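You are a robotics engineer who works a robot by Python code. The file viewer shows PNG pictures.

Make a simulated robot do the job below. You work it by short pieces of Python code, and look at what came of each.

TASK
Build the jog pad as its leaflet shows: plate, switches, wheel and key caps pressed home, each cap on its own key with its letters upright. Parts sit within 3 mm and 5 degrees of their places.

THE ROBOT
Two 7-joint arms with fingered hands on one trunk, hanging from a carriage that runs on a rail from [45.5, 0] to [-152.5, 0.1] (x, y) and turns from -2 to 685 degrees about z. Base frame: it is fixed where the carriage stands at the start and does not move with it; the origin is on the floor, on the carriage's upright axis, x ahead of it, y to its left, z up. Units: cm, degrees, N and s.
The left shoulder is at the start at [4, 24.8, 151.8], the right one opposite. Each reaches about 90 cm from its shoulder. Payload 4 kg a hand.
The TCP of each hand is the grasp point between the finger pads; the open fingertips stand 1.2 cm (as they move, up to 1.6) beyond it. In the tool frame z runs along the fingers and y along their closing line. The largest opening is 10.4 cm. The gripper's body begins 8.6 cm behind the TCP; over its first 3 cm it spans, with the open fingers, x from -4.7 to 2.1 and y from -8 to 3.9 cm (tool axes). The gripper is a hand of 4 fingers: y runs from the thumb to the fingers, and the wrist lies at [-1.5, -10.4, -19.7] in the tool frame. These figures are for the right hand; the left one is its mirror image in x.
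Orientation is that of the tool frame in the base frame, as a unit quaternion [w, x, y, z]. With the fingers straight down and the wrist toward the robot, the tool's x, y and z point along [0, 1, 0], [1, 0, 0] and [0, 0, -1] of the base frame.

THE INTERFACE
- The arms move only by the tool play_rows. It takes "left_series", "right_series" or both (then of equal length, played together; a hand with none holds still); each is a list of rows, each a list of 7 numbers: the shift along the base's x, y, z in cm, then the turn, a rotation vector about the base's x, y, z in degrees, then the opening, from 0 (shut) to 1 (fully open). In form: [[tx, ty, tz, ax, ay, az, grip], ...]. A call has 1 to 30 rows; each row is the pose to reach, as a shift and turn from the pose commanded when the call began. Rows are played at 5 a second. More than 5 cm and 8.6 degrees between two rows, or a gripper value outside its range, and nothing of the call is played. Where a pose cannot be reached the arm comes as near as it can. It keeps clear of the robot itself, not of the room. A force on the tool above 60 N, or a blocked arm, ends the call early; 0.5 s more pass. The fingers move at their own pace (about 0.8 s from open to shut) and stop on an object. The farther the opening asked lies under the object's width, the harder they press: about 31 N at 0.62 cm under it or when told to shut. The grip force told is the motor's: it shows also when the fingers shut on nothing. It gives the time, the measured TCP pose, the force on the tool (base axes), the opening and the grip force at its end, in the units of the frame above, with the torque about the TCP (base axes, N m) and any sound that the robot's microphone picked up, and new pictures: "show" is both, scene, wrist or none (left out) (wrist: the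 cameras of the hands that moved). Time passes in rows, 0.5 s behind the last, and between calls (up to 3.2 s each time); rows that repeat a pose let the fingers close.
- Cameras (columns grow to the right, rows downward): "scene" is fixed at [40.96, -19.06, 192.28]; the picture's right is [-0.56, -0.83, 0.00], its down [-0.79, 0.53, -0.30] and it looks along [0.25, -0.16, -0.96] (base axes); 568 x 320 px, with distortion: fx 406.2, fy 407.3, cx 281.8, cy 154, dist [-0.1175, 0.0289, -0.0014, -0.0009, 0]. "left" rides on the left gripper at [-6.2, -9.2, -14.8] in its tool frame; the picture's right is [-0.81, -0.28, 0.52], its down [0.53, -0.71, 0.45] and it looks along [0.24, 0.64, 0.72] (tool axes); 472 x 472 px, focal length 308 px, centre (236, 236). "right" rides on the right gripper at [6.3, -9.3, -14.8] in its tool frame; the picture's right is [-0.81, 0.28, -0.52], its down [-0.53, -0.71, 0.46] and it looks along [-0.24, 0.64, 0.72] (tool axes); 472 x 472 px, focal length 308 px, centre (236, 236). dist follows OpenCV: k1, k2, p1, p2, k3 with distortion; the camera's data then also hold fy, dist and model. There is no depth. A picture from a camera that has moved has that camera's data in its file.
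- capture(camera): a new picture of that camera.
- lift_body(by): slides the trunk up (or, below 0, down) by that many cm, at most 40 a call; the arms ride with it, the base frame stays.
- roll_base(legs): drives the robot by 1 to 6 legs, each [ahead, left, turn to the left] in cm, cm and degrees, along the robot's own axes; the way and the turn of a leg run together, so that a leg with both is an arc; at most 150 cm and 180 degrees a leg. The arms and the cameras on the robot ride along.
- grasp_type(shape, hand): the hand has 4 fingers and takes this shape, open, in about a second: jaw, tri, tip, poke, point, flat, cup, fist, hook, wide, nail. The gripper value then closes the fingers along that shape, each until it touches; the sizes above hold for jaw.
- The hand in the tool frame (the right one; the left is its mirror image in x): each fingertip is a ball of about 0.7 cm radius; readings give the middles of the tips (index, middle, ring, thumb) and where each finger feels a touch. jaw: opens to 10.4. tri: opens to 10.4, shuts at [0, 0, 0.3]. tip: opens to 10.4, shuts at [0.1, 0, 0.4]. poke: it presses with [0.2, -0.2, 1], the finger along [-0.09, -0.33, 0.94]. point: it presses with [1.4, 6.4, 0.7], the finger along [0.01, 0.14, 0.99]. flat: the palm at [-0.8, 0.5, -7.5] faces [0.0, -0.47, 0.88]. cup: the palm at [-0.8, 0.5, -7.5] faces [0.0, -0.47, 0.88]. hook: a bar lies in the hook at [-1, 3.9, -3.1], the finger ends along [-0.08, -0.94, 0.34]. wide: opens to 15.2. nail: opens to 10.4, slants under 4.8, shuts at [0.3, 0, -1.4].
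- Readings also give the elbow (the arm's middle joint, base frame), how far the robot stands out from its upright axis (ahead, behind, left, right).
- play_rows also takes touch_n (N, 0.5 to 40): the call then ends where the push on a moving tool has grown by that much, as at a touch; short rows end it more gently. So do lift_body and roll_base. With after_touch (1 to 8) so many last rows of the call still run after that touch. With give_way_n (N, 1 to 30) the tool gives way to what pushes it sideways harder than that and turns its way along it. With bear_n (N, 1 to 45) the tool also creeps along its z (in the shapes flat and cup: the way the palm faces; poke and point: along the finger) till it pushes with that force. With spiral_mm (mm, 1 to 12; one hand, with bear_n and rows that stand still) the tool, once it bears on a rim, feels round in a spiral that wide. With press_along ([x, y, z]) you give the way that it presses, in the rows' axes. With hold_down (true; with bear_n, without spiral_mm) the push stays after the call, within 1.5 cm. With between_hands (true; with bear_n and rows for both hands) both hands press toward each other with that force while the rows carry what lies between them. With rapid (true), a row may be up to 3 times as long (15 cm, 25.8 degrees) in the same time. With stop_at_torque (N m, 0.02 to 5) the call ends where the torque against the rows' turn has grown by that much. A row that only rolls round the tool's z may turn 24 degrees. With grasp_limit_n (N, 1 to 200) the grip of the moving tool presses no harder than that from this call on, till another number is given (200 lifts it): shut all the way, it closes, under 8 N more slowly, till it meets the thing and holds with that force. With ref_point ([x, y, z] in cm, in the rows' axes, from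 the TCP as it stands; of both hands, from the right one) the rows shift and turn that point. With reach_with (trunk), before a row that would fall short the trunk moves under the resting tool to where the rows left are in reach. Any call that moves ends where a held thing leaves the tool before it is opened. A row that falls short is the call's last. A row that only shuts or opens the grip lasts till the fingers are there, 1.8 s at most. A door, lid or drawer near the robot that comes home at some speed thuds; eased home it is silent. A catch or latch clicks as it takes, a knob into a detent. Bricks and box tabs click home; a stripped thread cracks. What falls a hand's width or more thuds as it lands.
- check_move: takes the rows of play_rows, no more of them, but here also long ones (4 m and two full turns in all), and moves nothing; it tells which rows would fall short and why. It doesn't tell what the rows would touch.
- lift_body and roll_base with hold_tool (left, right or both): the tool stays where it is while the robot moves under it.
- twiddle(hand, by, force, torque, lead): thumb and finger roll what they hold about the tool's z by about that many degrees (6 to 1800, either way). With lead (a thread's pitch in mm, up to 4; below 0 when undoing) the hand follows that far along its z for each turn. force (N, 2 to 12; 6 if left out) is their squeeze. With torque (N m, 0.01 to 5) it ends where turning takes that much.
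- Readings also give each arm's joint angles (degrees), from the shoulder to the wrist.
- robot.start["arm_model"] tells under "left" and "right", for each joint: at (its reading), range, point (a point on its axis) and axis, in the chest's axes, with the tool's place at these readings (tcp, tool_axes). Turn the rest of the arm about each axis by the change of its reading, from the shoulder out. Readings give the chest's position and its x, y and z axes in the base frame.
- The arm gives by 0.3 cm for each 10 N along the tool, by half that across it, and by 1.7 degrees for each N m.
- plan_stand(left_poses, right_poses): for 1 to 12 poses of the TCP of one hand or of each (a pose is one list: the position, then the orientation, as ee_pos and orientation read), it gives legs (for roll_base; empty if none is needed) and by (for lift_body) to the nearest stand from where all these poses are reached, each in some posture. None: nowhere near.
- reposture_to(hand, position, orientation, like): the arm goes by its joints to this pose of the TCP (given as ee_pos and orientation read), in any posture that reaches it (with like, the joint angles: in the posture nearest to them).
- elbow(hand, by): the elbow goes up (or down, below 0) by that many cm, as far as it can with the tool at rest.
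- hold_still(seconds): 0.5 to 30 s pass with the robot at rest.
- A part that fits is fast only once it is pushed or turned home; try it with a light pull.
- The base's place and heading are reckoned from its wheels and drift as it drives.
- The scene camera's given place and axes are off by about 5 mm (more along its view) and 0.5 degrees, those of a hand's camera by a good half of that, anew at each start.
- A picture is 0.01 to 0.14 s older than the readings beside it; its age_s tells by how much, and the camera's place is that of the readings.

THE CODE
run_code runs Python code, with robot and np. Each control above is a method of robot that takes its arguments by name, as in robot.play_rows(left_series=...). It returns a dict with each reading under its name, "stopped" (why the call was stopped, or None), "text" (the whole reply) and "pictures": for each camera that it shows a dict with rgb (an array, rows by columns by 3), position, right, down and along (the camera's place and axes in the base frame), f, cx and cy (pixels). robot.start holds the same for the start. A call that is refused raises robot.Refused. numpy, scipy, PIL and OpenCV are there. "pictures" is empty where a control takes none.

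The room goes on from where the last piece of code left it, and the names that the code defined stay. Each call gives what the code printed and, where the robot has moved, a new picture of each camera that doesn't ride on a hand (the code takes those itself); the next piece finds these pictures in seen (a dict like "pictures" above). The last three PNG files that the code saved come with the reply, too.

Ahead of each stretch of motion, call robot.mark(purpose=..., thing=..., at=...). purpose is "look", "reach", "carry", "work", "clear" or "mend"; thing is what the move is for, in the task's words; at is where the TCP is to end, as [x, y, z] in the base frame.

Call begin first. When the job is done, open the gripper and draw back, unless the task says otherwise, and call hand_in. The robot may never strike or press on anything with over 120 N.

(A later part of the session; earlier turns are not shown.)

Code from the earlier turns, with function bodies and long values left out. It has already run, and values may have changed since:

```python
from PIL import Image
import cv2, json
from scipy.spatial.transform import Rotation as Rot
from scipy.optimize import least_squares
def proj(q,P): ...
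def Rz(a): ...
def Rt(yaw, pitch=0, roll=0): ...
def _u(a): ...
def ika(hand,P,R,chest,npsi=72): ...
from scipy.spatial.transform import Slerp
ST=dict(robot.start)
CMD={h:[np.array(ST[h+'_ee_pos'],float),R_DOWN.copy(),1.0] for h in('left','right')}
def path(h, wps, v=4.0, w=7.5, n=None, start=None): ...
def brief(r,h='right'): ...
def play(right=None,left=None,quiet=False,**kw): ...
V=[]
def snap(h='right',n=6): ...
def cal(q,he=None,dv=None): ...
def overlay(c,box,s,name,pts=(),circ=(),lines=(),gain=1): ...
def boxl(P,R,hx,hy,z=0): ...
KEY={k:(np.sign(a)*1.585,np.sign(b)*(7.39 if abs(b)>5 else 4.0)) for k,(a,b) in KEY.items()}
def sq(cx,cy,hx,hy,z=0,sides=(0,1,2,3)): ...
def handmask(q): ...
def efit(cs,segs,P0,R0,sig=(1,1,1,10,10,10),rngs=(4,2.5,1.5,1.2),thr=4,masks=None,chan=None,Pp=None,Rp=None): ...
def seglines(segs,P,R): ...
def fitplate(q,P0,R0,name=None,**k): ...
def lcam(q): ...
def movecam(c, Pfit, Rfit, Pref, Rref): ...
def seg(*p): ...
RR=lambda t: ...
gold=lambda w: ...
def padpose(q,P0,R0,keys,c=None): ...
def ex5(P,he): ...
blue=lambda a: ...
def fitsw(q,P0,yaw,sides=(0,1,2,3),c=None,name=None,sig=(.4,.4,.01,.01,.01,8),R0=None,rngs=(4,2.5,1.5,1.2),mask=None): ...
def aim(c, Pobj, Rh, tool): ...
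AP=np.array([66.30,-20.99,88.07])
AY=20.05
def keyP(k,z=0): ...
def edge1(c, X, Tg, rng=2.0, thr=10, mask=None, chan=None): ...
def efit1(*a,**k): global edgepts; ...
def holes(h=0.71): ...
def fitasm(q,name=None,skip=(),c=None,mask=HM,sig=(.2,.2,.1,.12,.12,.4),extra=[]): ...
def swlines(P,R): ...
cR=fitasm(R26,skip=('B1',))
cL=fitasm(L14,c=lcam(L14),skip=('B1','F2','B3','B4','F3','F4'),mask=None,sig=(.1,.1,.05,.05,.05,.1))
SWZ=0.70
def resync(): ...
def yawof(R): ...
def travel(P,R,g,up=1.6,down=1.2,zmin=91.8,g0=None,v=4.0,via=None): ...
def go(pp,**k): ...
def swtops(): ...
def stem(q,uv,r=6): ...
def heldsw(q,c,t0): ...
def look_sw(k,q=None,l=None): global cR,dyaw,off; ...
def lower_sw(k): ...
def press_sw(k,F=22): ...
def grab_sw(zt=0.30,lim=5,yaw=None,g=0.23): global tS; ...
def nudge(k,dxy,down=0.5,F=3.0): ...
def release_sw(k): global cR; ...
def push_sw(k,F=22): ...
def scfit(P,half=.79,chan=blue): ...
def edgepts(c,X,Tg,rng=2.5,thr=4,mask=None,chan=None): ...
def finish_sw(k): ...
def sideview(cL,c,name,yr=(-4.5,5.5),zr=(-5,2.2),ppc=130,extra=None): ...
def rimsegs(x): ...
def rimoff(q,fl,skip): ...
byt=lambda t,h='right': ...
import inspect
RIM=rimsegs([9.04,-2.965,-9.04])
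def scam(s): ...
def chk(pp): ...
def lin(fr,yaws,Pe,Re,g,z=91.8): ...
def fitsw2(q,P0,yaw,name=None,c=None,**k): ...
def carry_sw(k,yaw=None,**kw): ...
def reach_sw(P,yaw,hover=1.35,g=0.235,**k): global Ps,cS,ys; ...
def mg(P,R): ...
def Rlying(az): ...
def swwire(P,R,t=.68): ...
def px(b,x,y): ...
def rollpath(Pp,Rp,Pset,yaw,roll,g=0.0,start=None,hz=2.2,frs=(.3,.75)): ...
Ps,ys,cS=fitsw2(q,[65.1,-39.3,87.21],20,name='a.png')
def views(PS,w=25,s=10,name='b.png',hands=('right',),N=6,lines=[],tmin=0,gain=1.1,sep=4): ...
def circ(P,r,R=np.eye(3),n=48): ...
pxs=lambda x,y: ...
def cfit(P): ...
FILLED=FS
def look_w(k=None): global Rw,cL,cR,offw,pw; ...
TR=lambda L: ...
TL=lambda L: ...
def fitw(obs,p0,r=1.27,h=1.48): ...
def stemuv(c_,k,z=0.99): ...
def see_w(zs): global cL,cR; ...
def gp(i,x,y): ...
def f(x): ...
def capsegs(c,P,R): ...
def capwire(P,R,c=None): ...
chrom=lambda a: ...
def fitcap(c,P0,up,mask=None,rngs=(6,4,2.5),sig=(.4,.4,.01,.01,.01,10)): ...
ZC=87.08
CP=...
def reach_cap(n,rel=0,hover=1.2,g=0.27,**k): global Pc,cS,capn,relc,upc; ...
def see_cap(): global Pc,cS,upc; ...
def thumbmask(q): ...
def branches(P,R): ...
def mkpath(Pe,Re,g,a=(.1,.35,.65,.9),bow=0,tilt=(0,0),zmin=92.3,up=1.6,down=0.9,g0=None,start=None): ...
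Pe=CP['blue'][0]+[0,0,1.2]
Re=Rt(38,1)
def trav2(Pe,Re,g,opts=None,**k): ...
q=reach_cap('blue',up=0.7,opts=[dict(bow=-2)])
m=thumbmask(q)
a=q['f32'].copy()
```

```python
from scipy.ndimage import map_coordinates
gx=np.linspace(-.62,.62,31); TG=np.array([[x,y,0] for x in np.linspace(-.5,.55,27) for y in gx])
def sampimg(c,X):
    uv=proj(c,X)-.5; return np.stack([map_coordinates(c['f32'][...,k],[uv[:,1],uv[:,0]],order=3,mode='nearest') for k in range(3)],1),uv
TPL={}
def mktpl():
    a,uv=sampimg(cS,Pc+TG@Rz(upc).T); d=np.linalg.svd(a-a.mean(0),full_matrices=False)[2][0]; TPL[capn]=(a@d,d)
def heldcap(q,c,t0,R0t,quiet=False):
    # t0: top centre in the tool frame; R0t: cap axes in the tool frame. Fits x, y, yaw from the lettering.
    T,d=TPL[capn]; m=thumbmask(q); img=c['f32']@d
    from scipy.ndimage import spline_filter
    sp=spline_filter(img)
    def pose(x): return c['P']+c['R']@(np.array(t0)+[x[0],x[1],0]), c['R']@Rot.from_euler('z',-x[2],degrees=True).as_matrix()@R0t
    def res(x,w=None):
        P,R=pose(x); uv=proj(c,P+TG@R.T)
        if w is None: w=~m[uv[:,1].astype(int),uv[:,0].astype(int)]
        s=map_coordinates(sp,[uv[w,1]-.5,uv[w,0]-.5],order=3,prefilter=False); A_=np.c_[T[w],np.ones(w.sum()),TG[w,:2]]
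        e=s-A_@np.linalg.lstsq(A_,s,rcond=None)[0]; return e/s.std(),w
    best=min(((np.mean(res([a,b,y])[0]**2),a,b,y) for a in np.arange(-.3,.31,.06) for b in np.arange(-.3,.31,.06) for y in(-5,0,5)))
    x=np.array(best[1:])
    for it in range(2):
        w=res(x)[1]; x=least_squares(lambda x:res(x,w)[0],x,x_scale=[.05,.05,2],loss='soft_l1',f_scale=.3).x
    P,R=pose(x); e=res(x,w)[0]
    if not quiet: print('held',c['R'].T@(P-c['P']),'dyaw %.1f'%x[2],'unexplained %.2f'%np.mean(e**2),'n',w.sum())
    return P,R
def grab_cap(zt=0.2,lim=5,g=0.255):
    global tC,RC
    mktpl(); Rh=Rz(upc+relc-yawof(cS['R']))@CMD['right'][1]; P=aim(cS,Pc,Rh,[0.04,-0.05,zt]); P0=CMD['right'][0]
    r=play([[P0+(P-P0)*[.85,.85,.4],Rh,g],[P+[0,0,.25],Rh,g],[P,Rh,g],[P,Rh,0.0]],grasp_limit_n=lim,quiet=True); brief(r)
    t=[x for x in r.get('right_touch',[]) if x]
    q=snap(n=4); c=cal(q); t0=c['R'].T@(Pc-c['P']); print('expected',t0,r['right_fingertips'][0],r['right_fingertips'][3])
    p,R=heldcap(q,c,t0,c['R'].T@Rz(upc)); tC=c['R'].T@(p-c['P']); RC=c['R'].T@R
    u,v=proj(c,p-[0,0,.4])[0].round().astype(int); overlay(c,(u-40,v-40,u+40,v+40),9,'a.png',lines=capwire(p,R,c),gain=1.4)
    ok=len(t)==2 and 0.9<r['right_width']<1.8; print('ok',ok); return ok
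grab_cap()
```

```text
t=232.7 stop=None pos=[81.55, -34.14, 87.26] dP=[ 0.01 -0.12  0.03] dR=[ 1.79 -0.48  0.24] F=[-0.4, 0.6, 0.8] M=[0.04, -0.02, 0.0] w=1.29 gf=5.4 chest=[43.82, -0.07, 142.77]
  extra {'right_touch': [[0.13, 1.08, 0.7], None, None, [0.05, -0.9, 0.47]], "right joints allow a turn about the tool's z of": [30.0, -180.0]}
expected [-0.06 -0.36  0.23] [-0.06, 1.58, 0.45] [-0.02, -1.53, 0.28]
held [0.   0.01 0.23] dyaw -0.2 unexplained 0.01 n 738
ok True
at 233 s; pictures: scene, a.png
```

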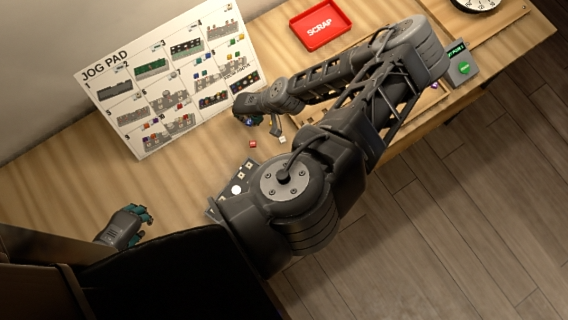

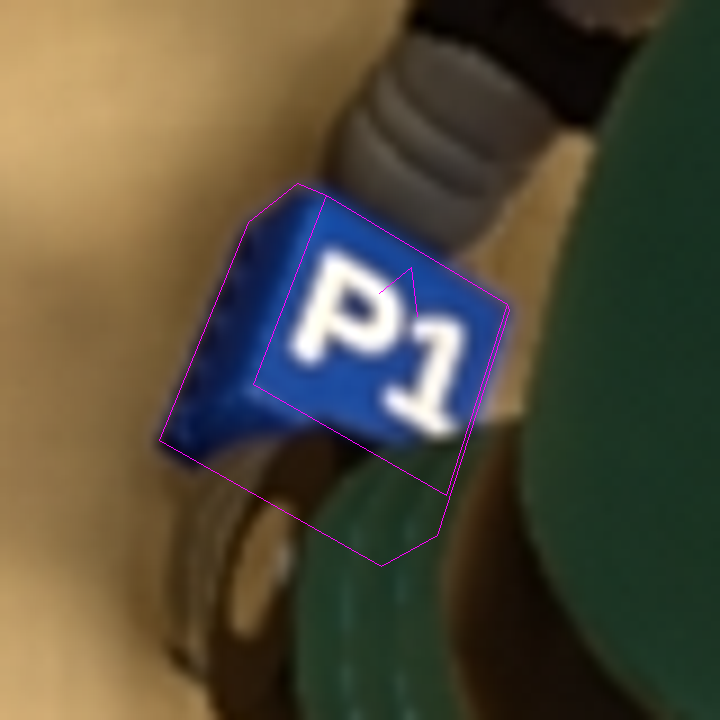

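```python
CAPPED={}
def landm():
    S=sum([[(b,a) for a,b in sq(*KEY[k],.79,.79,SWZ)] for k in FILLED if k not in CAPPED and k!=curk],[])
    return S+RIM
def carry_cap(k,**kw):
    global curk
    curk=k; Rh=Rt(AY+relc,1); yc=Rh@RC; dy=np.degrees(np.arctan2(yc[1,0],yc[0,0]))-AY; Rh=Rz(-np.clip(dy,-6,6))@Rh
    P=keyP(k,2.5)-Rh@tC
    robot.mark(purpose='carry',thing=capn+' key cap',at=(P-[0,0,.7]).round(2).tolist())
    kw.setdefault('up',2.0); r=play(trav2(P,Rh,0.0,down=0.9,**kw)); print(ST['right_joint angles']); return r
def look_cap(k):
    global off,dyaw,cR,cL,pC,RCw,tC2
    q=snap(n=5); cR=fitasm(q,extra=landm())
    pC,RCw=heldcap(q,cR,tC,RC); y=np.degrees(np.arctan2(RCw[1,0],RCw[0,0]))
    off=Rz(-AY)@(pC-keyP(k)); dyaw=(y-AY+180)%360-180; print('off',off,'dyaw %.1f'%dyaw,'axis',Rz(-AY)@RCw[:,2])
    draw_cap(k,pC,RCw)
def draw_cap(k,p,R):
    global cL
    ex=[boxl(keyP(k,SWZ),Rz(AY),.79,.79)]
    u,v=proj(cR,p-[0,0,.5])[0].round().astype(int); im1=overlay(cR,(u-36,v-36,u+36,v+36),10,'b.png',lines=capwire(p,R,cR)+ex,gain=1.5)
    l=snap('left',5); cL=movecam(lcam(l),AP+[0.07,0.03,-0.02],Rz(AY),AP,Rz(AY)); u,v=proj(cL,p-[0,0,.8])[0].round().astype(int)
    im2=overlay(cL,(u-24,v-24,u+24,v+24),15,'b.png',lines=capwire(p,R,cL)+ex,gain=1.2)
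    im=Image.new('RGB',(1440,720)); im.paste(im1,(0,0)); im.paste(im2,(720,0)); im.save('b.png')
carry_cap('B1'); look_cap('B1')
```

```text
path {} 10 rows
t=235.3 stop=None pos=[65.26, -13.66, 90.93] dP=[ 0.01 -0.15  0.13] dR=[ 1.5  -0.89  0.11] F=[0.1, 0.1, -0.2] M=[-0.01, -0.01, 0.01] w=1.41 gf=4.3 chest=[43.72, -0.0, 142.72]
  extra {'right_touch': [[0.07, 0.82, 0.34], None, None, [0.01, -1.0, 0.51]], "right joints allow a turn about the tool's z of": [130.0, -60.0]}
[45.3, 54.9, -122.7, 131.1, 157.2, 65.9, -81.6]
asm d [-0.08  0.    0.15] [ 0.16 -0.04  0.12] (316, 378, 0.12)
held [ 0.03 -0.06  0.23] dyaw 0.7 unexplained 0.01 n 676
off [-0.03 -0.14  2.48] dyaw 0.7 axis [0. 0. 1.]
at 235 s; pictures: scene, b.png
```

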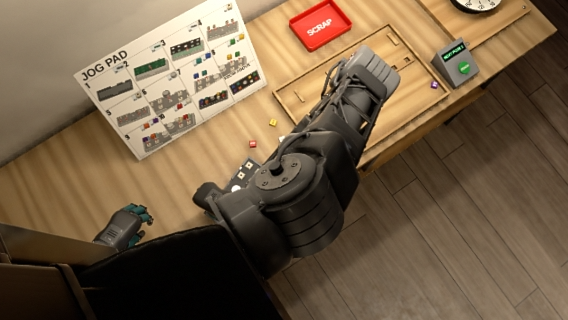

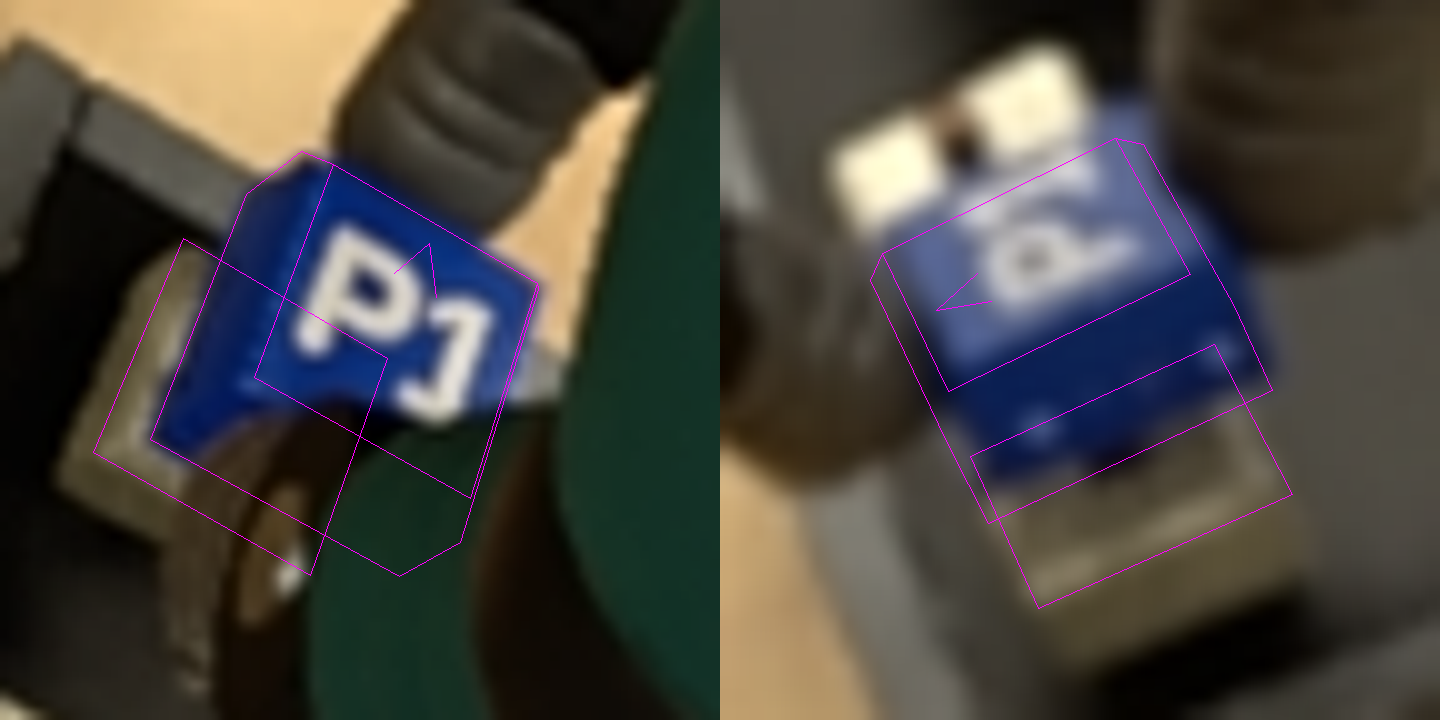

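```python
from scipy.ndimage import gaussian_filter
def stereo_cap(k,p,R,show_=True):
    T,d=TPL[capn]; Ts=gaussian_filter(T.reshape(27,31),(1.2,2.0),mode='nearest').ravel()
    img=cL['f32']@d; rr=_u(cR['position']-p); rr=rr/rr[2]; sd=_u(np.cross(rr,p-cL['position']))
    def sc(s,l):
        uv=proj(cL,p+rr*s+sd*l+TG@R.T); v=map_coordinates(img,[uv[:,1]-.5,uv[:,0]-.5],order=1); A_=np.c_[np.ones(len(v)),TG[:,:2]]
        v=v-A_@np.linalg.lstsq(A_,v,rcond=None)[0]; t=Ts-A_@np.linalg.lstsq(A_,Ts,rcond=None)[0]; return v@t/np.linalg.norm(v)/np.linalg.norm(t)
    b=max((sc(s,l),s,l) for s in np.arange(-.3,.45,.015) for l in np.arange(-.15,.151,.015))
    p2=p+rr*b[1]; print('stereo ncc %.2f dz %.2f side %.2f'%b,'off',Rz(-AY)@(p2-keyP(k)),'side dir',Rz(-AY)@sd); return p2,b
p2,b=stereo_cap('B1',pC,RCw); draw_cap('B1',p2,RCw)
```

```text
stereo ncc 0.97 dz 0.27 side 0.04 off [-0.19 -0.04  2.75] side dir [ 0.67 -0.48  0.57]
at 235 s; pictures: b.png
```

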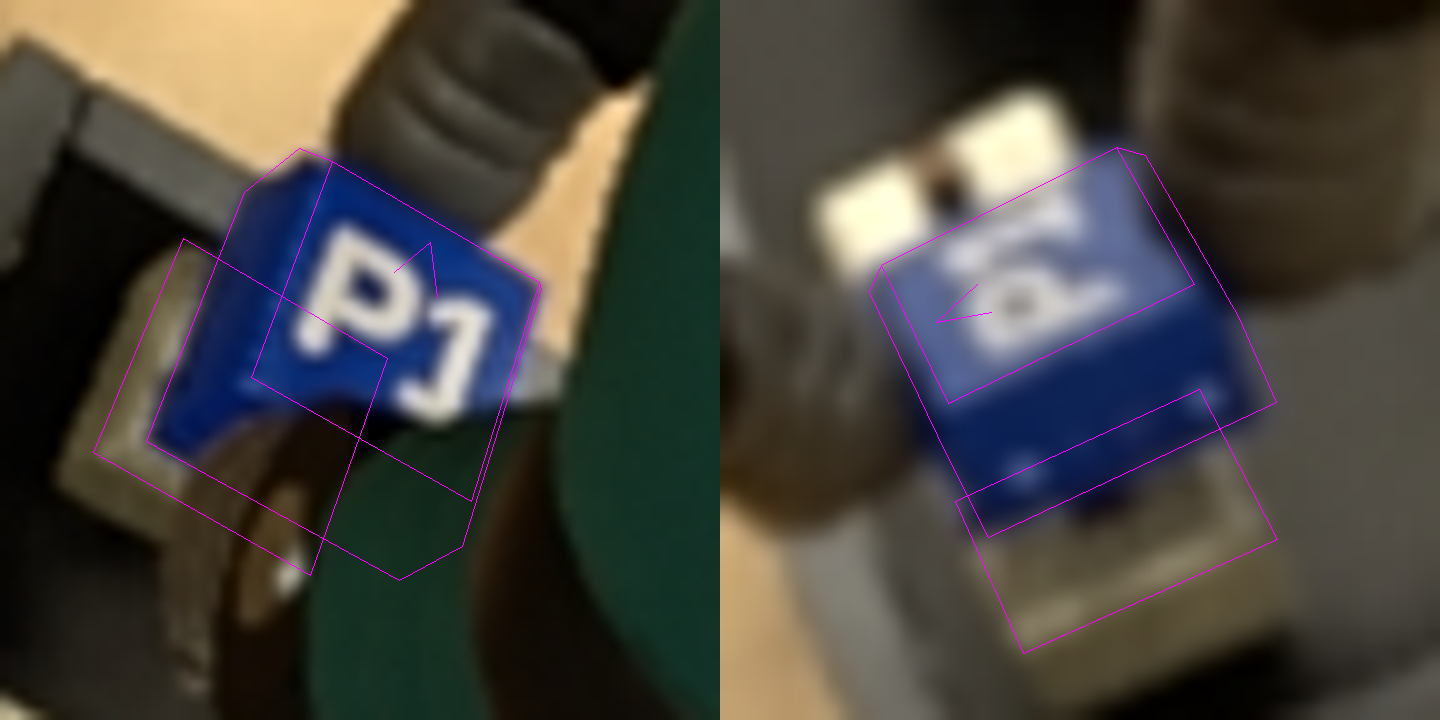

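```python
def lower_cap(k,F=2.0,zend=1.62):
    P=CMD['right'][0]-Rz(AY)@[off[0],off[1],0]; Rh=Rz(-np.clip(dyaw,-5,5)*0.8)@CMD['right'][1]; h=off[2]
    zs=np.r_[max(0,h-2.45),np.arange(max(0.05,h-2.33),h-zend+.01,0.125)]
    return play([[P-[0,0,z],Rh,0] for z in zs],touch_n=F)
off=np.array([-0.14,-0.07,2.68]); lower_cap('B1'); look_cap('B1'); p2,b=stereo_cap('B1',pC,RCw); draw_cap('B1',p2,RCw)
```

```text
t=237.3 stop=stopped in row 7 (right hand): the force on the tool changed by as much as was asked; the commanded pose now lies on the row's line, as far along as the tool got pos=[65.38, -13.57, 90.04] dP=[0. 0. 0.] dR=[ 1.58 -0.97  0.29] F=[0.4, 0.7, 1.2] M=[-0.02, 0.0, -0.01] w=1.43 gf=4.8 chest=[43.72, 0.01, 142.72]
  extra {'right_touch': [[0.12, 0.89, 0.49], None, None, [-0.08, -0.89, 0.37]], "right joints allow a turn about the tool's z of": [130.0, -60.0], 'heard': 'snap', 'stopped in row 7 (right hand)': "the force on the tool changed by as much as was asked; the commanded pose now lies on the row's line, as far along as the tool got"}
asm d [0.04 0.03 0.07] [ 0.14 -0.02  0.09] (305, 378, 0.12)
held [0.05 0.01 0.23] dyaw 0.4 unexplained 0.01 n 723
off [ 0.15 -0.08  1.7 ] dyaw 0.0 axis [0. 0. 1.]
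stereo ncc 0.98 dz 0.29 side 0.06 off [-0.02  0.03  1.99] side dir [ 0.65 -0.49  0.58]
at 237 s; pictures: scene, b.png
```

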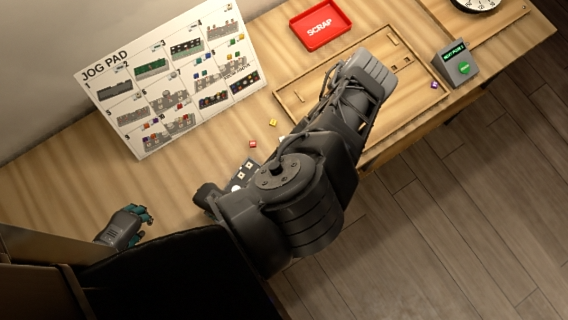

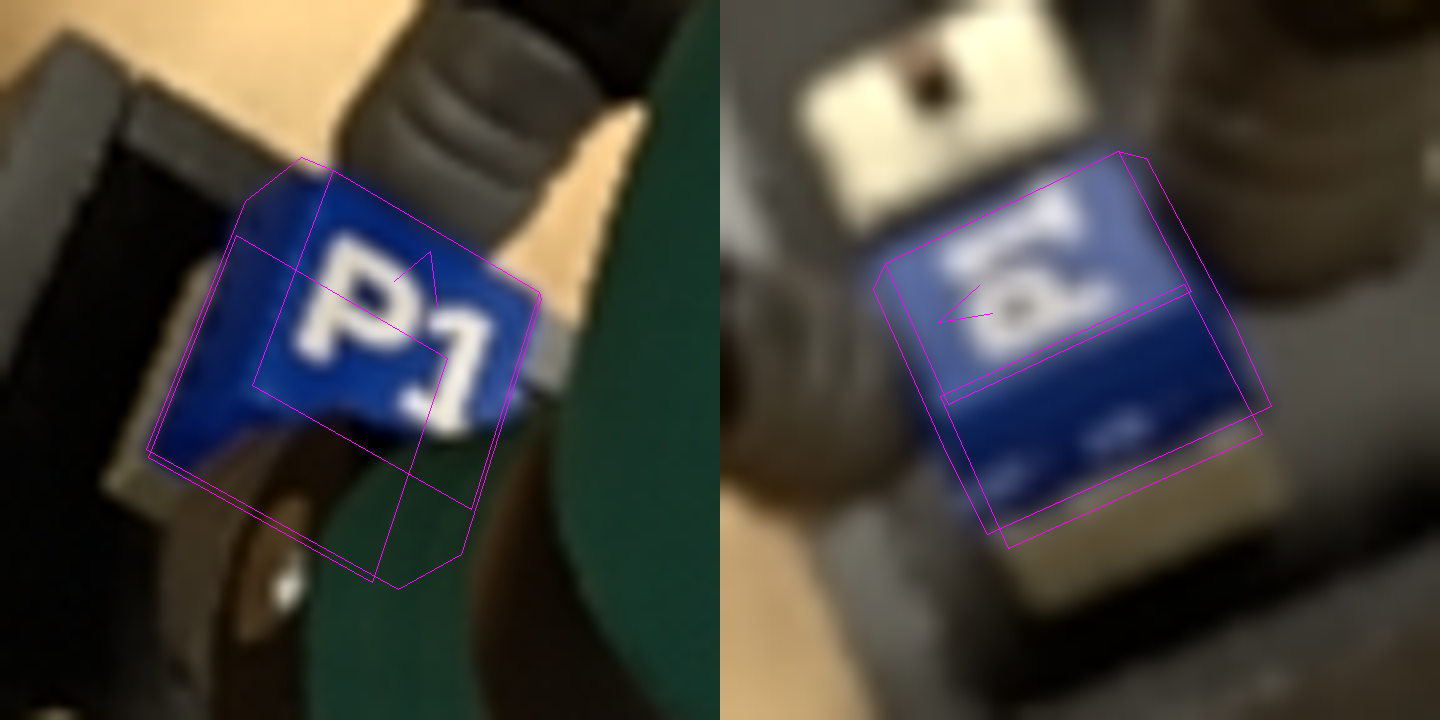

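```python
CAPPED['B1']='blue'
def let_go(g=0.22,shift=0.0):
    P=CMD['right'][0].copy(); Rh=CMD['right'][1]
    robot.mark(purpose='clear',thing=capn+' key cap',at=(P+[0,0,1.3]).round(2).tolist())
    return play([[P+Rh@[0,shift,0],Rh,g],[P+Rh@[0,shift,0]+[0,0,.5],Rh,g],[P+Rh@[0,shift,0]+[0,0,1.3],Rh,g]])
def reach_cap(n,rel=0,hover=1.2,g=0.27,release=None,shift=0.0,**k):
    # with release: first open the tips on the spot, then flow on to the next cap
    global Pc,upc,cS,capn,relc
    P,up=CP[n]; k.setdefault('zmin',92.3); Pe=np.array(P)+[0,0,hover]; Re=Rt(up+rel,1)
    if release:
        P0=CMD['right'][0].copy(); Rh=CMD['right'][1]; trav2(Pe,Re,g,g0=release,**k)
        robot.mark(purpose='clear',thing=capn+' key cap',at=(P0+[0,0,1.6]).round(2).tolist())
        play([[P0+Rh@[0,shift,0],Rh,release]])
    capn=n; relc=rel
    robot.mark(purpose='reach',thing=n+' key cap',at=[round(P[0],2),round(P[1],2),round(P[2]+0.25,2)])
    r=play(trav2(Pe,Re,g,**k)); print(ST['right_joint angles'])
    return see_cap()
def see_pad(name='c.png'):
    l=snap('left',5); cl=movecam(lcam(l),AP+[0.07,0.03,-0.02],Rz(AY),AP,Rz(AY))
    overlay(cl,(305,80,445,230),6,name,lines=[boxl(keyP(k,1.97),Rz(AY),.74,.74) for k in CAPPED],gain=1.2)
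q=reach_cap('teal',release=0.225); see_pad()
```

```text
path {} 13 rows
t=238.6 stop=None pos=[65.37, -13.59, 90.0] dP=[-0.01 -0.02 -0.04] dR=[ 1.58 -0.97  0.29] F=[-0.1, -0.7, -0.3] M=[-0.02, -0.03, -0.01] w=2.33 gf=0.0 chest=[43.72, 0.01, 142.72]
  extra {'left_mean force': [-0.04, 0.31, -0.28], 'right_mean force': [-0.08, -0.01, 0.59], "right joints allow a turn about the tool's z of": [130.0, -60.0]}
path {} 13 rows
t=241.6 stop=None pos=[63.54, -52.25, 89.08] dP=[ 0.1  -0.05 -0.04] dR=[ 1.   -1.38  0.17] F=[-0.9, 0.0, 0.9] M=[-0.01, 0.03, 0.01] w=2.66 gf=0.1 chest=[43.86, -0.12, 142.1]
  extra {"right joints allow a turn about the tool's z of": [40.0, -280.0]}
[46.1, 99.4, -123.6, 109.8, 116.2, 27.5, -27.4]
teal [ 63.38 -52.13  87.92] -7.7 (29, 44, 0.26) tool [ 0.1  -0.2   1.15] hand yaw -6.5
at 242 s; pictures: scene, a.png, c.png
```

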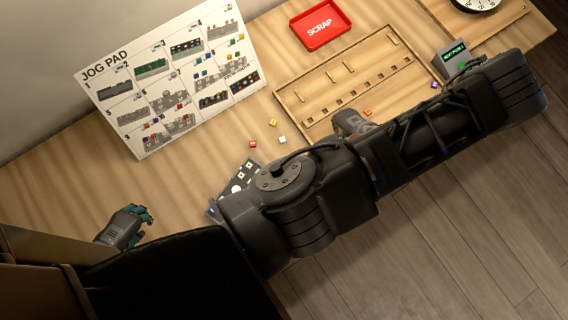

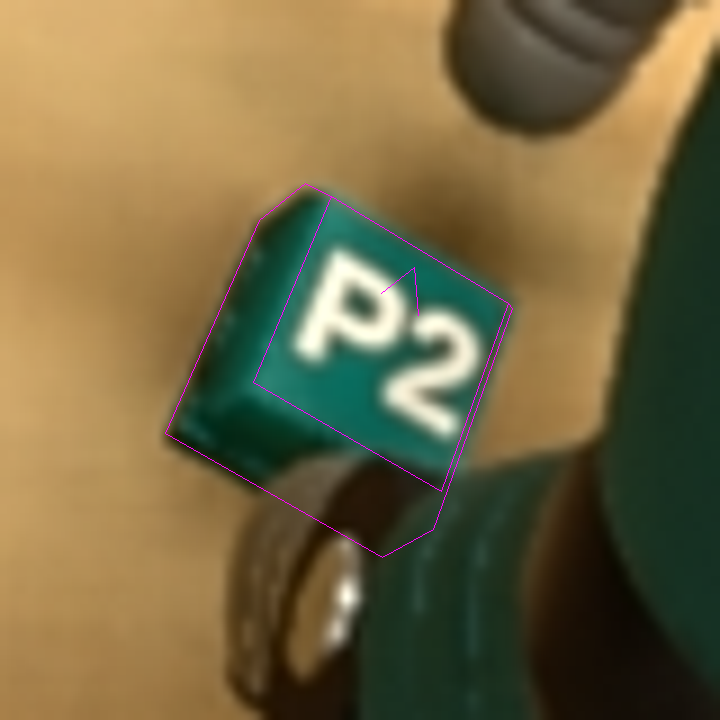

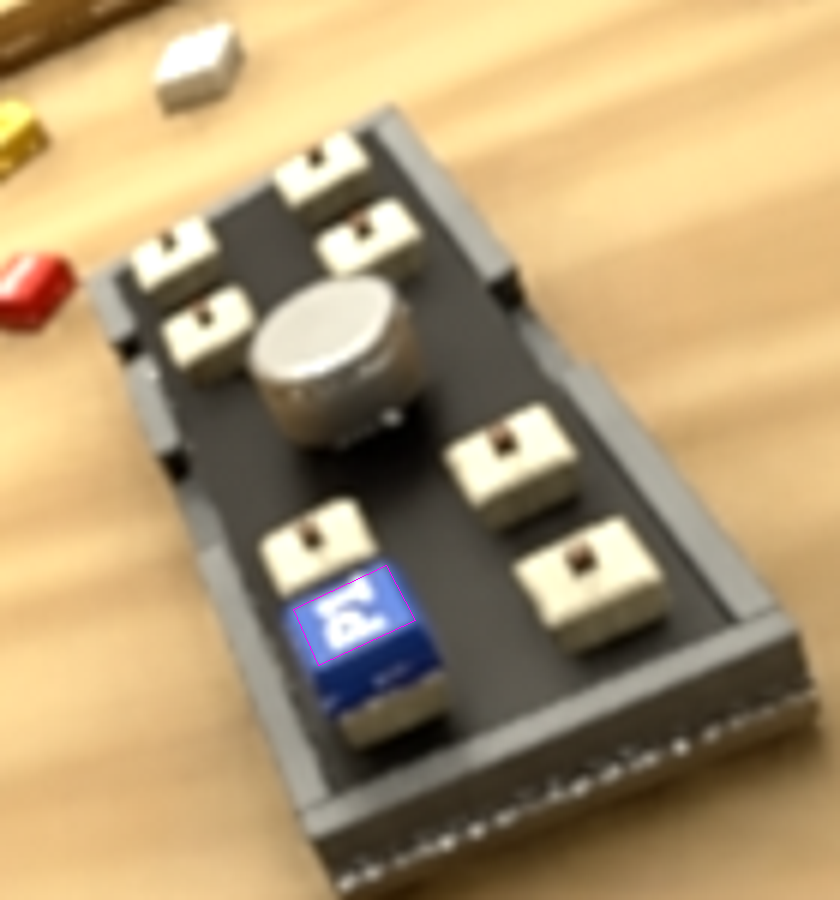

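```python
def look2(k,stereo=True):
    global off
    look_cap(k); p2,b=stereo_cap(k,pC,RCw) if stereo else (None,(0,))
    if b[0]<0.8: rr=_u(cR['position']-pC); p2=pC+rr/rr[2]*0.24; print('default depth')
    off=Rz(-AY)@(p2-keyP(k))-[-0.02,0.02,0]; print('=> off',off); draw_cap(k,p2,RCw)
def carry_cap(k,**kw):
    global curk
    curk=k; Rh=Rt(AY+relc,1); yc=Rh@RC; dy=(np.degrees(np.arctan2(yc[1,0],yc[0,0]))-AY+180)%360-180; Rh=Rz(-np.clip(dy,-8,8))@Rh
    P=keyP(k,2.6)-Rh@(tC+[0.06,-0.09,-0.15])
    robot.mark(purpose='carry',thing=capn+' key cap',at=(P-[0,0,.65]).round(2).tolist())
    kw.setdefault('up',2.0); r=play(trav2(P,Rh,0.0,down=0.9,**kw)); print(ST['right_joint angles']); return r
if grab_cap(zt=0.22):
    carry_cap('B2'); look2('B2')
```

```text
t=243.8 stop=None pos=[63.22, -52.14, 88.29] dP=[-0.09 -0.04  0.1 ] dR=[ 0.9  -1.31  0.5 ] F=[-0.6, -0.3, 0.3] M=[0.0, 0.03, -0.03] w=1.1 gf=4.8 chest=[43.86, -0.13, 142.1]
  extra {'right_touch': [[0.0, 0.86, 0.59], None, None, [-0.04, -0.96, 0.5]], "right joints allow a turn about the tool's z of": [40.0, -280.0]}
expected [-0.01  0.17  0.32] [0.08, 1.28, 0.34] [-0.01, -1.54, 0.33]
held [ 0.06 -0.1   0.32] dyaw 1.2 unexplained 0.01 n 721
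ok True
path {} 12 rows
t=246.7 stop=None pos=[66.62, -16.82, 90.99] dP=[-0.02 -0.08  0.15] dR=[ 1.38 -0.85 -0.03] F=[-0.6, 0.1, -0.5] M=[0.05, 0.02, 0.04] w=1.09 gf=4.6 chest=[43.77, -0.05, 141.97]
  extra {'right_touch': [[-0.03, 0.84, 0.52], None, None, [0.0, -1.02, 0.47]], "right joints allow a turn about the tool's z of": [130.0, -50.0]}
[40.8, 63.1, -115.6, 132.7, 157.3, 60.4, -85.4]
asm d [ 0.   -0.03  0.03] [ 0.13 -0.    0.09] (346, 346, 0.11)
held [ 0.09 -0.14  0.32] dyaw -0.5 unexplained 0.01 n 710
off [-0.04 -0.06  2.51] dyaw -0.6 axis [-0.  0.  1.]
stereo ncc 0.93 dz 0.15 side 0.06 off [-0.13 -0.    2.66] side dir [ 0.71 -0.41  0.57]
=> off [-0.11 -0.02  2.66]
at 247 s; pictures: scene, a.png, b.png
```

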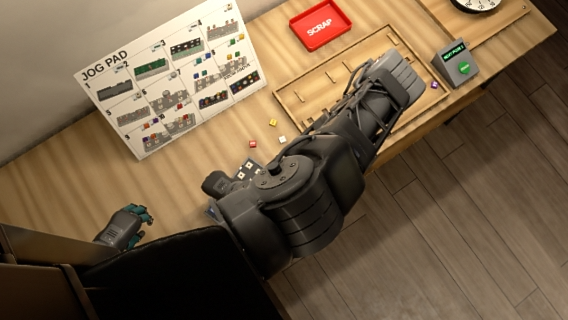

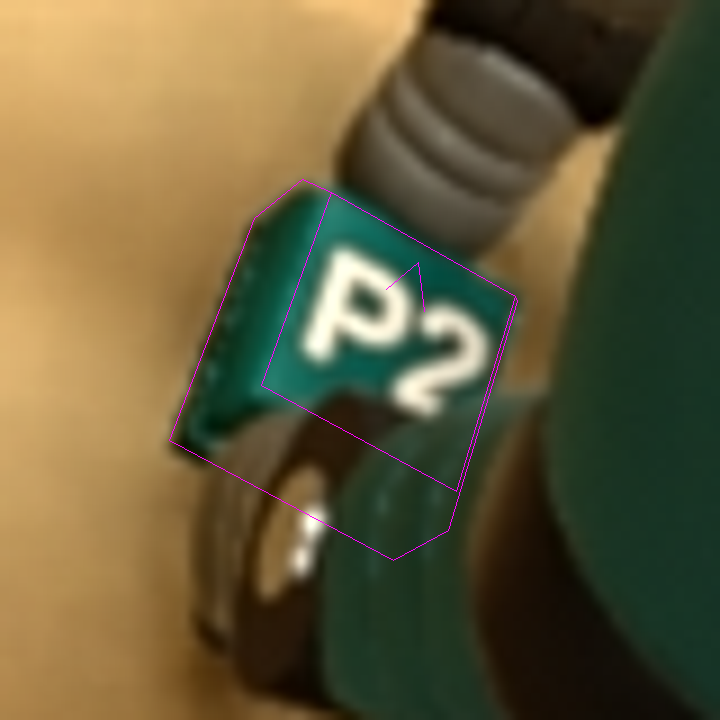

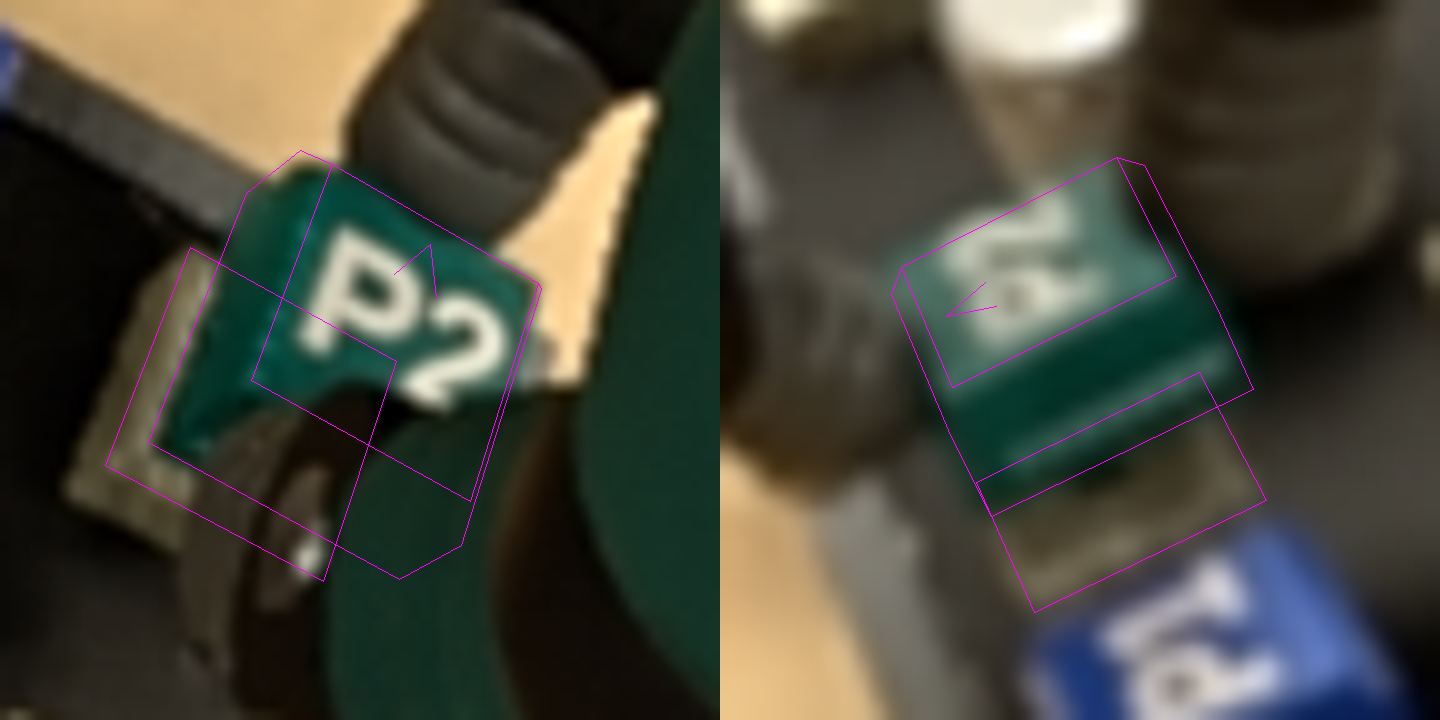

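```python
def seat_cap(k,F=3.0,stereo=True):
    robot.mark(purpose='work',thing=capn+' key cap',at=(CMD['right'][0]-[0,0,off[2]-1.95]).round(2).tolist())
    r=lower_cap(k,F=F,zend=1.6); ok='snap' in str(r.get('heard')); look2(k,stereo); print('snap',ok)
    if ok: CAPPED[k]=capn
    return ok
off[0]=-0.09
seat_cap('B2')
```

```text
t=248.6 stop=stopped in row 7 (right hand): the force on the tool changed by as much as was asked; the commanded pose now lies on the row's line, as far along as the tool got pos=[66.55, -16.64, 90.26] dP=[0. 0. 0.] dR=[ 1.3  -0.78  0.15] F=[-0.5, 0.6, 2.3] M=[-0.02, 0.01, 0.0] w=1.08 gf=5.0 chest=[43.77, -0.07, 141.96]
  extra {'right_touch': [[0.01, 0.77, 0.52], None, None, [0.0, -0.94, 0.44]], "right joints allow a turn about the tool's z of": [130.0, -50.0], 'heard': 'snap', 'stopped in row 7 (right hand)': "the force on the tool changed by as much as was asked; the commanded pose now lies on the row's line, as far along as the tool got"}
asm d [-0.02 -0.06  0.05] [ 0.09 -0.16  0.01] (345, 346, 0.11)
held [ 0.08 -0.13  0.32] dyaw -0.6 unexplained 0.01 n 711
off [ 0.09 -0.02  1.8 ] dyaw 0.1 axis [0. 0. 1.]
stereo ncc 0.93 dz 0.20 side 0.06 off [-0.02  0.06  1.99] side dir [ 0.71 -0.42  0.57]
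=> off [0.   0.04 1.99]
snap True
at 249 s; pictures: scene, b.png
```

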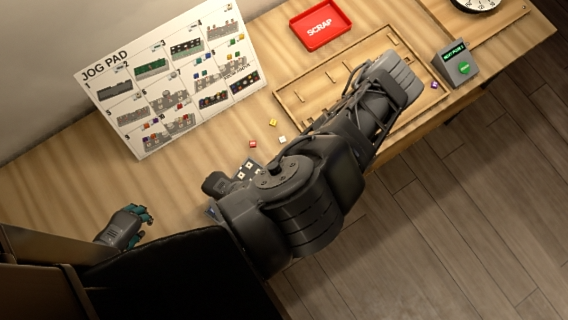

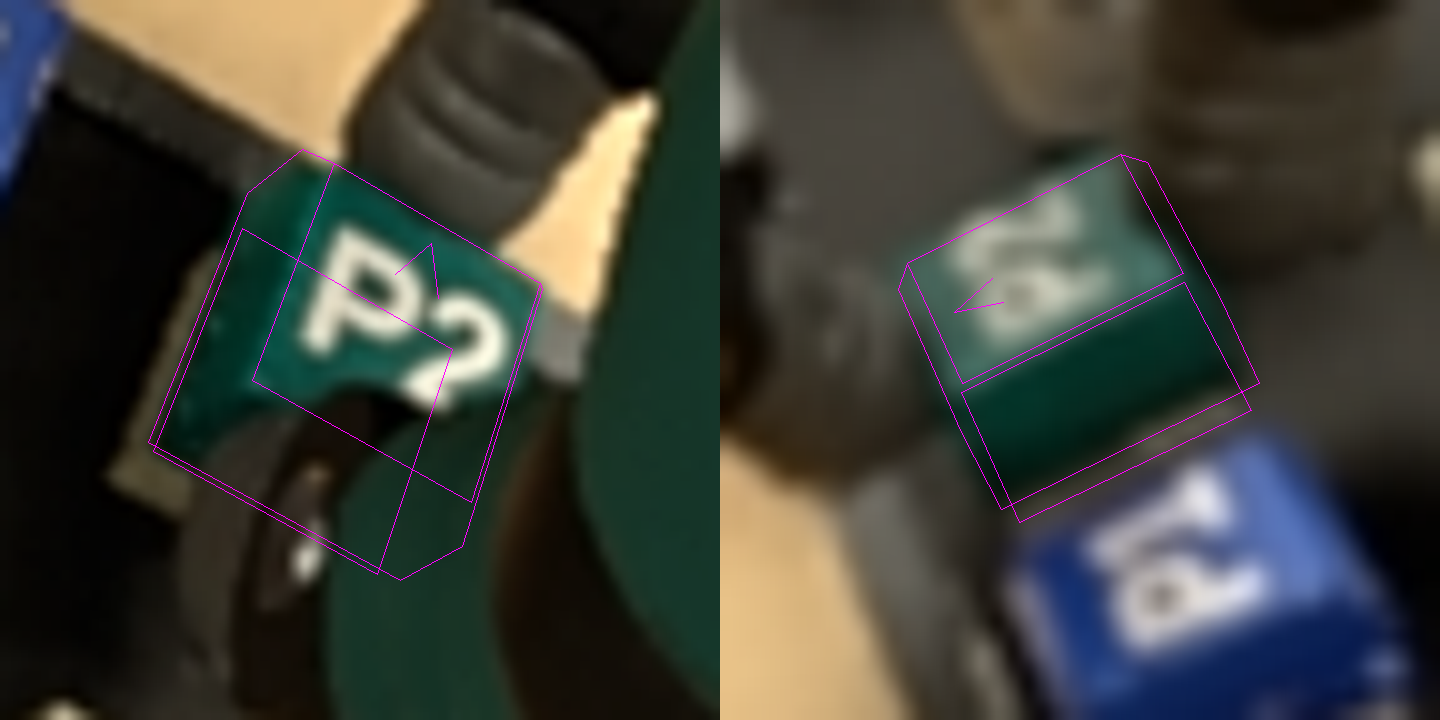

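```python
CP['yellow']=(np.array([77.65,-39.8,ZC]),34.7)
q=reach_cap('yellow',release=0.225); see_pad()
```

```text
path {'tilt': (6, 0)} 9 rows
t=249.9 stop=None pos=[66.64, -16.73, 90.11] dP=[ 0.09 -0.09 -0.15] dR=[ 1.3  -0.78  0.15] F=[0.2, 0.3, 0.6] M=[0.04, 0.0, -0.03] w=2.25 gf=0.1 chest=[43.77, -0.06, 141.96]
  extra {'left_mean force': [-0.13, 0.08, 0.11], 'right_mean force': [-0.17, -0.03, 0.34], "right joints allow a turn about the tool's z of": [130.0, -50.0]}
path {'tilt': (6, 0)} 9 rows
t=253.2 stop=None pos=[77.62, -39.91, 88.25] dP=[-0.03 -0.11 -0.03] dR=[ 1.4  -0.48  0.37] F=[0.7, 0.4, -0.5] M=[-0.02, -0.03, -0.01] w=2.55 gf=0.0 chest=[43.82, -0.15, 142.58]
  extra {"right joints allow a turn about the tool's z of": [30.0, -180.0]}
[39.4, 82.9, -97.3, 103.1, 160.1, -0.9, -97.7]
yellow [ 77.72 -39.84  87.08] 34.6 (35, 44, 0.06) tool [0.12 0.16 1.13] hand yaw 35.1
at 253 s; pictures: scene, a.png, c.png
```

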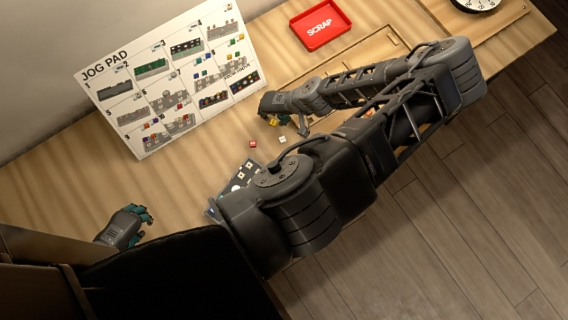

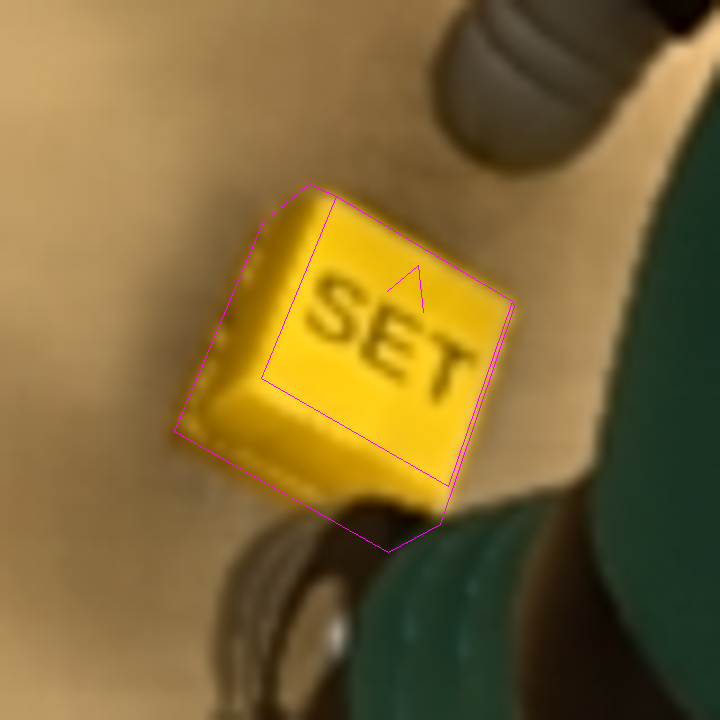

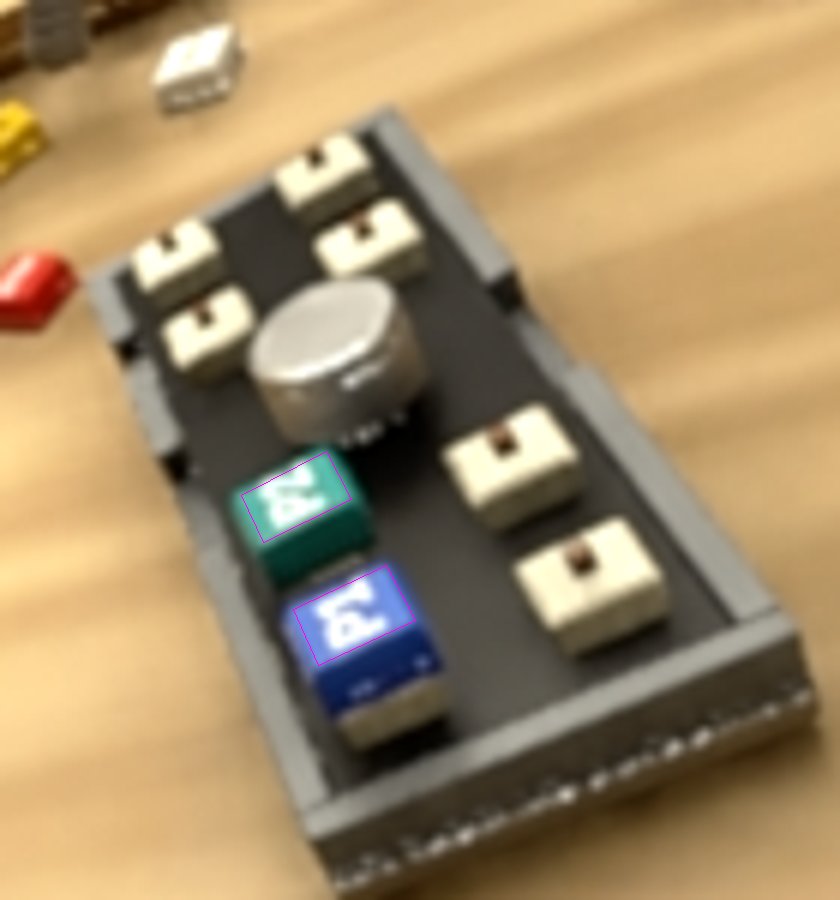

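```python
if grab_cap(zt=0.22):
    carry_cap('B3'); look2('B3')
```

```text
t=255.4 stop=None pos=[77.83, -39.64, 87.35] dP=[ 0.06 -0.05 -0.02] dR=[ 1.39 -0.49  0.24] F=[-0.4, 0.0, 2.4] M=[-0.01, 0.01, 0.01] w=0.73 gf=5.0 chest=[43.82, -0.15, 142.59]
  extra {'right_touch': [[0.06, 0.87, 0.59], None, None, [-0.01, -0.96, 0.65]], "right joints allow a turn about the tool's z of": [30.0, -180.0]}
expected [-0.07 -0.21  0.31] [0.03, 1.19, 0.52] [0.05, -1.53, 0.46]
held [ 0.03 -0.12  0.31] dyaw 0.9 unexplained 0.35 n 703
ok False
at 255 s; pictures: scene, a.png
```

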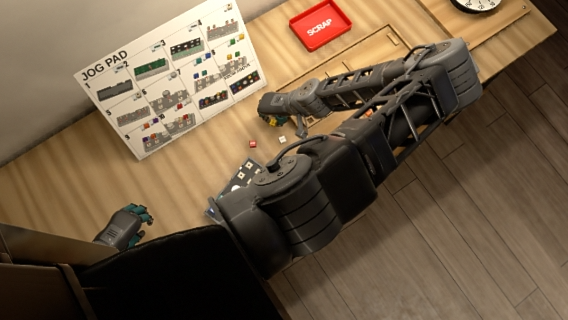

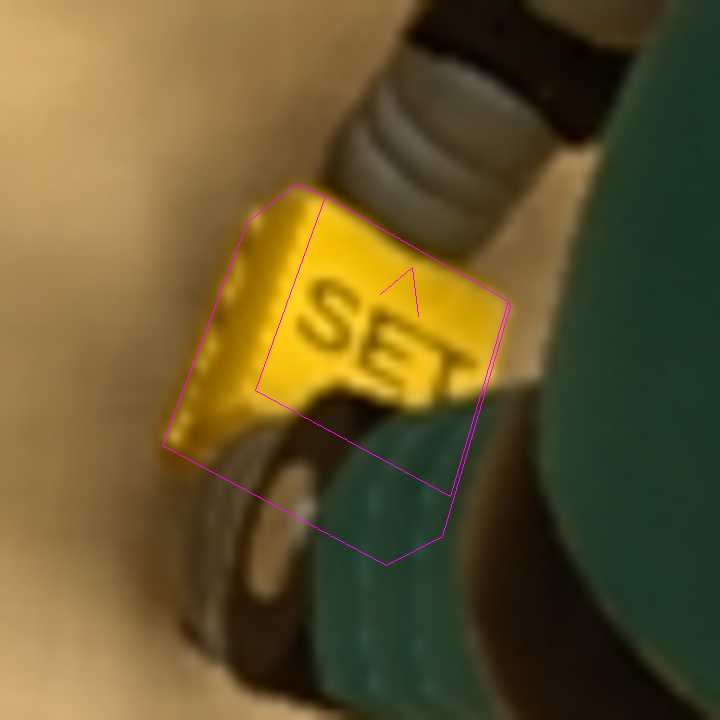

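```python
_tm=thumbmask
def thumbmask(q): return cv2.dilate(_tm(q).astype(np.uint8),np.ones((5,5),np.uint8))>0
q=V[-1]; c=cal(q); p,R=heldcap(q,c,tC,RC); tC=c['R'].T@(p-c['P']); RC=c['R'].T@R
exec(inspect.getsource(grab_cap).replace("0.9<r['right_width']<1.8","2.55<r['right_fingertips'][0][1]-r['right_fingertips'][3][1]<3.4"))
carry_cap('B3'); look2('B3')
```

```text
held [ 0.02 -0.13  0.31] dyaw 0.2 unexplained 0.06 n 593
path {} 7 rows
t=257.7 stop=None pos=[69.53, -24.42, 90.77] dP=[ 0.13 -0.21 -0.06] dR=[ 1.34 -1.11  0.43] F=[0.5, 0.6, -1.2] M=[0.01, 0.02, -0.02] w=0.96 gf=4.6 chest=[43.69, -0.03, 142.44]
  extra {'right_touch': [[0.11, 0.56, 0.59], None, None, [-0.07, -1.04, 0.54]], "right joints allow a turn about the tool's z of": [30.0, -40.0]}
[55.9, 73.6, -127.4, 129.4, 155.0, 45.6, -80.2]
asm d [ 0.1  -0.02 -0.04] [-0.03 -0.01  0.02] (188, 314, 0.09)
held [ 0.02 -0.16  0.31] dyaw 0.2 unexplained 0.06 n 568
off [ 0.09 -0.32  2.44] dyaw 0.7 axis [-0. -0.  1.]
stereo ncc 0.73 dz 0.09 side 0.04 off [ 0.04 -0.29  2.53] side dir [ 0.76 -0.31  0.56]
default depth
=> off [-0.03 -0.25  2.68]
at 258 s; pictures: scene, b.png
```

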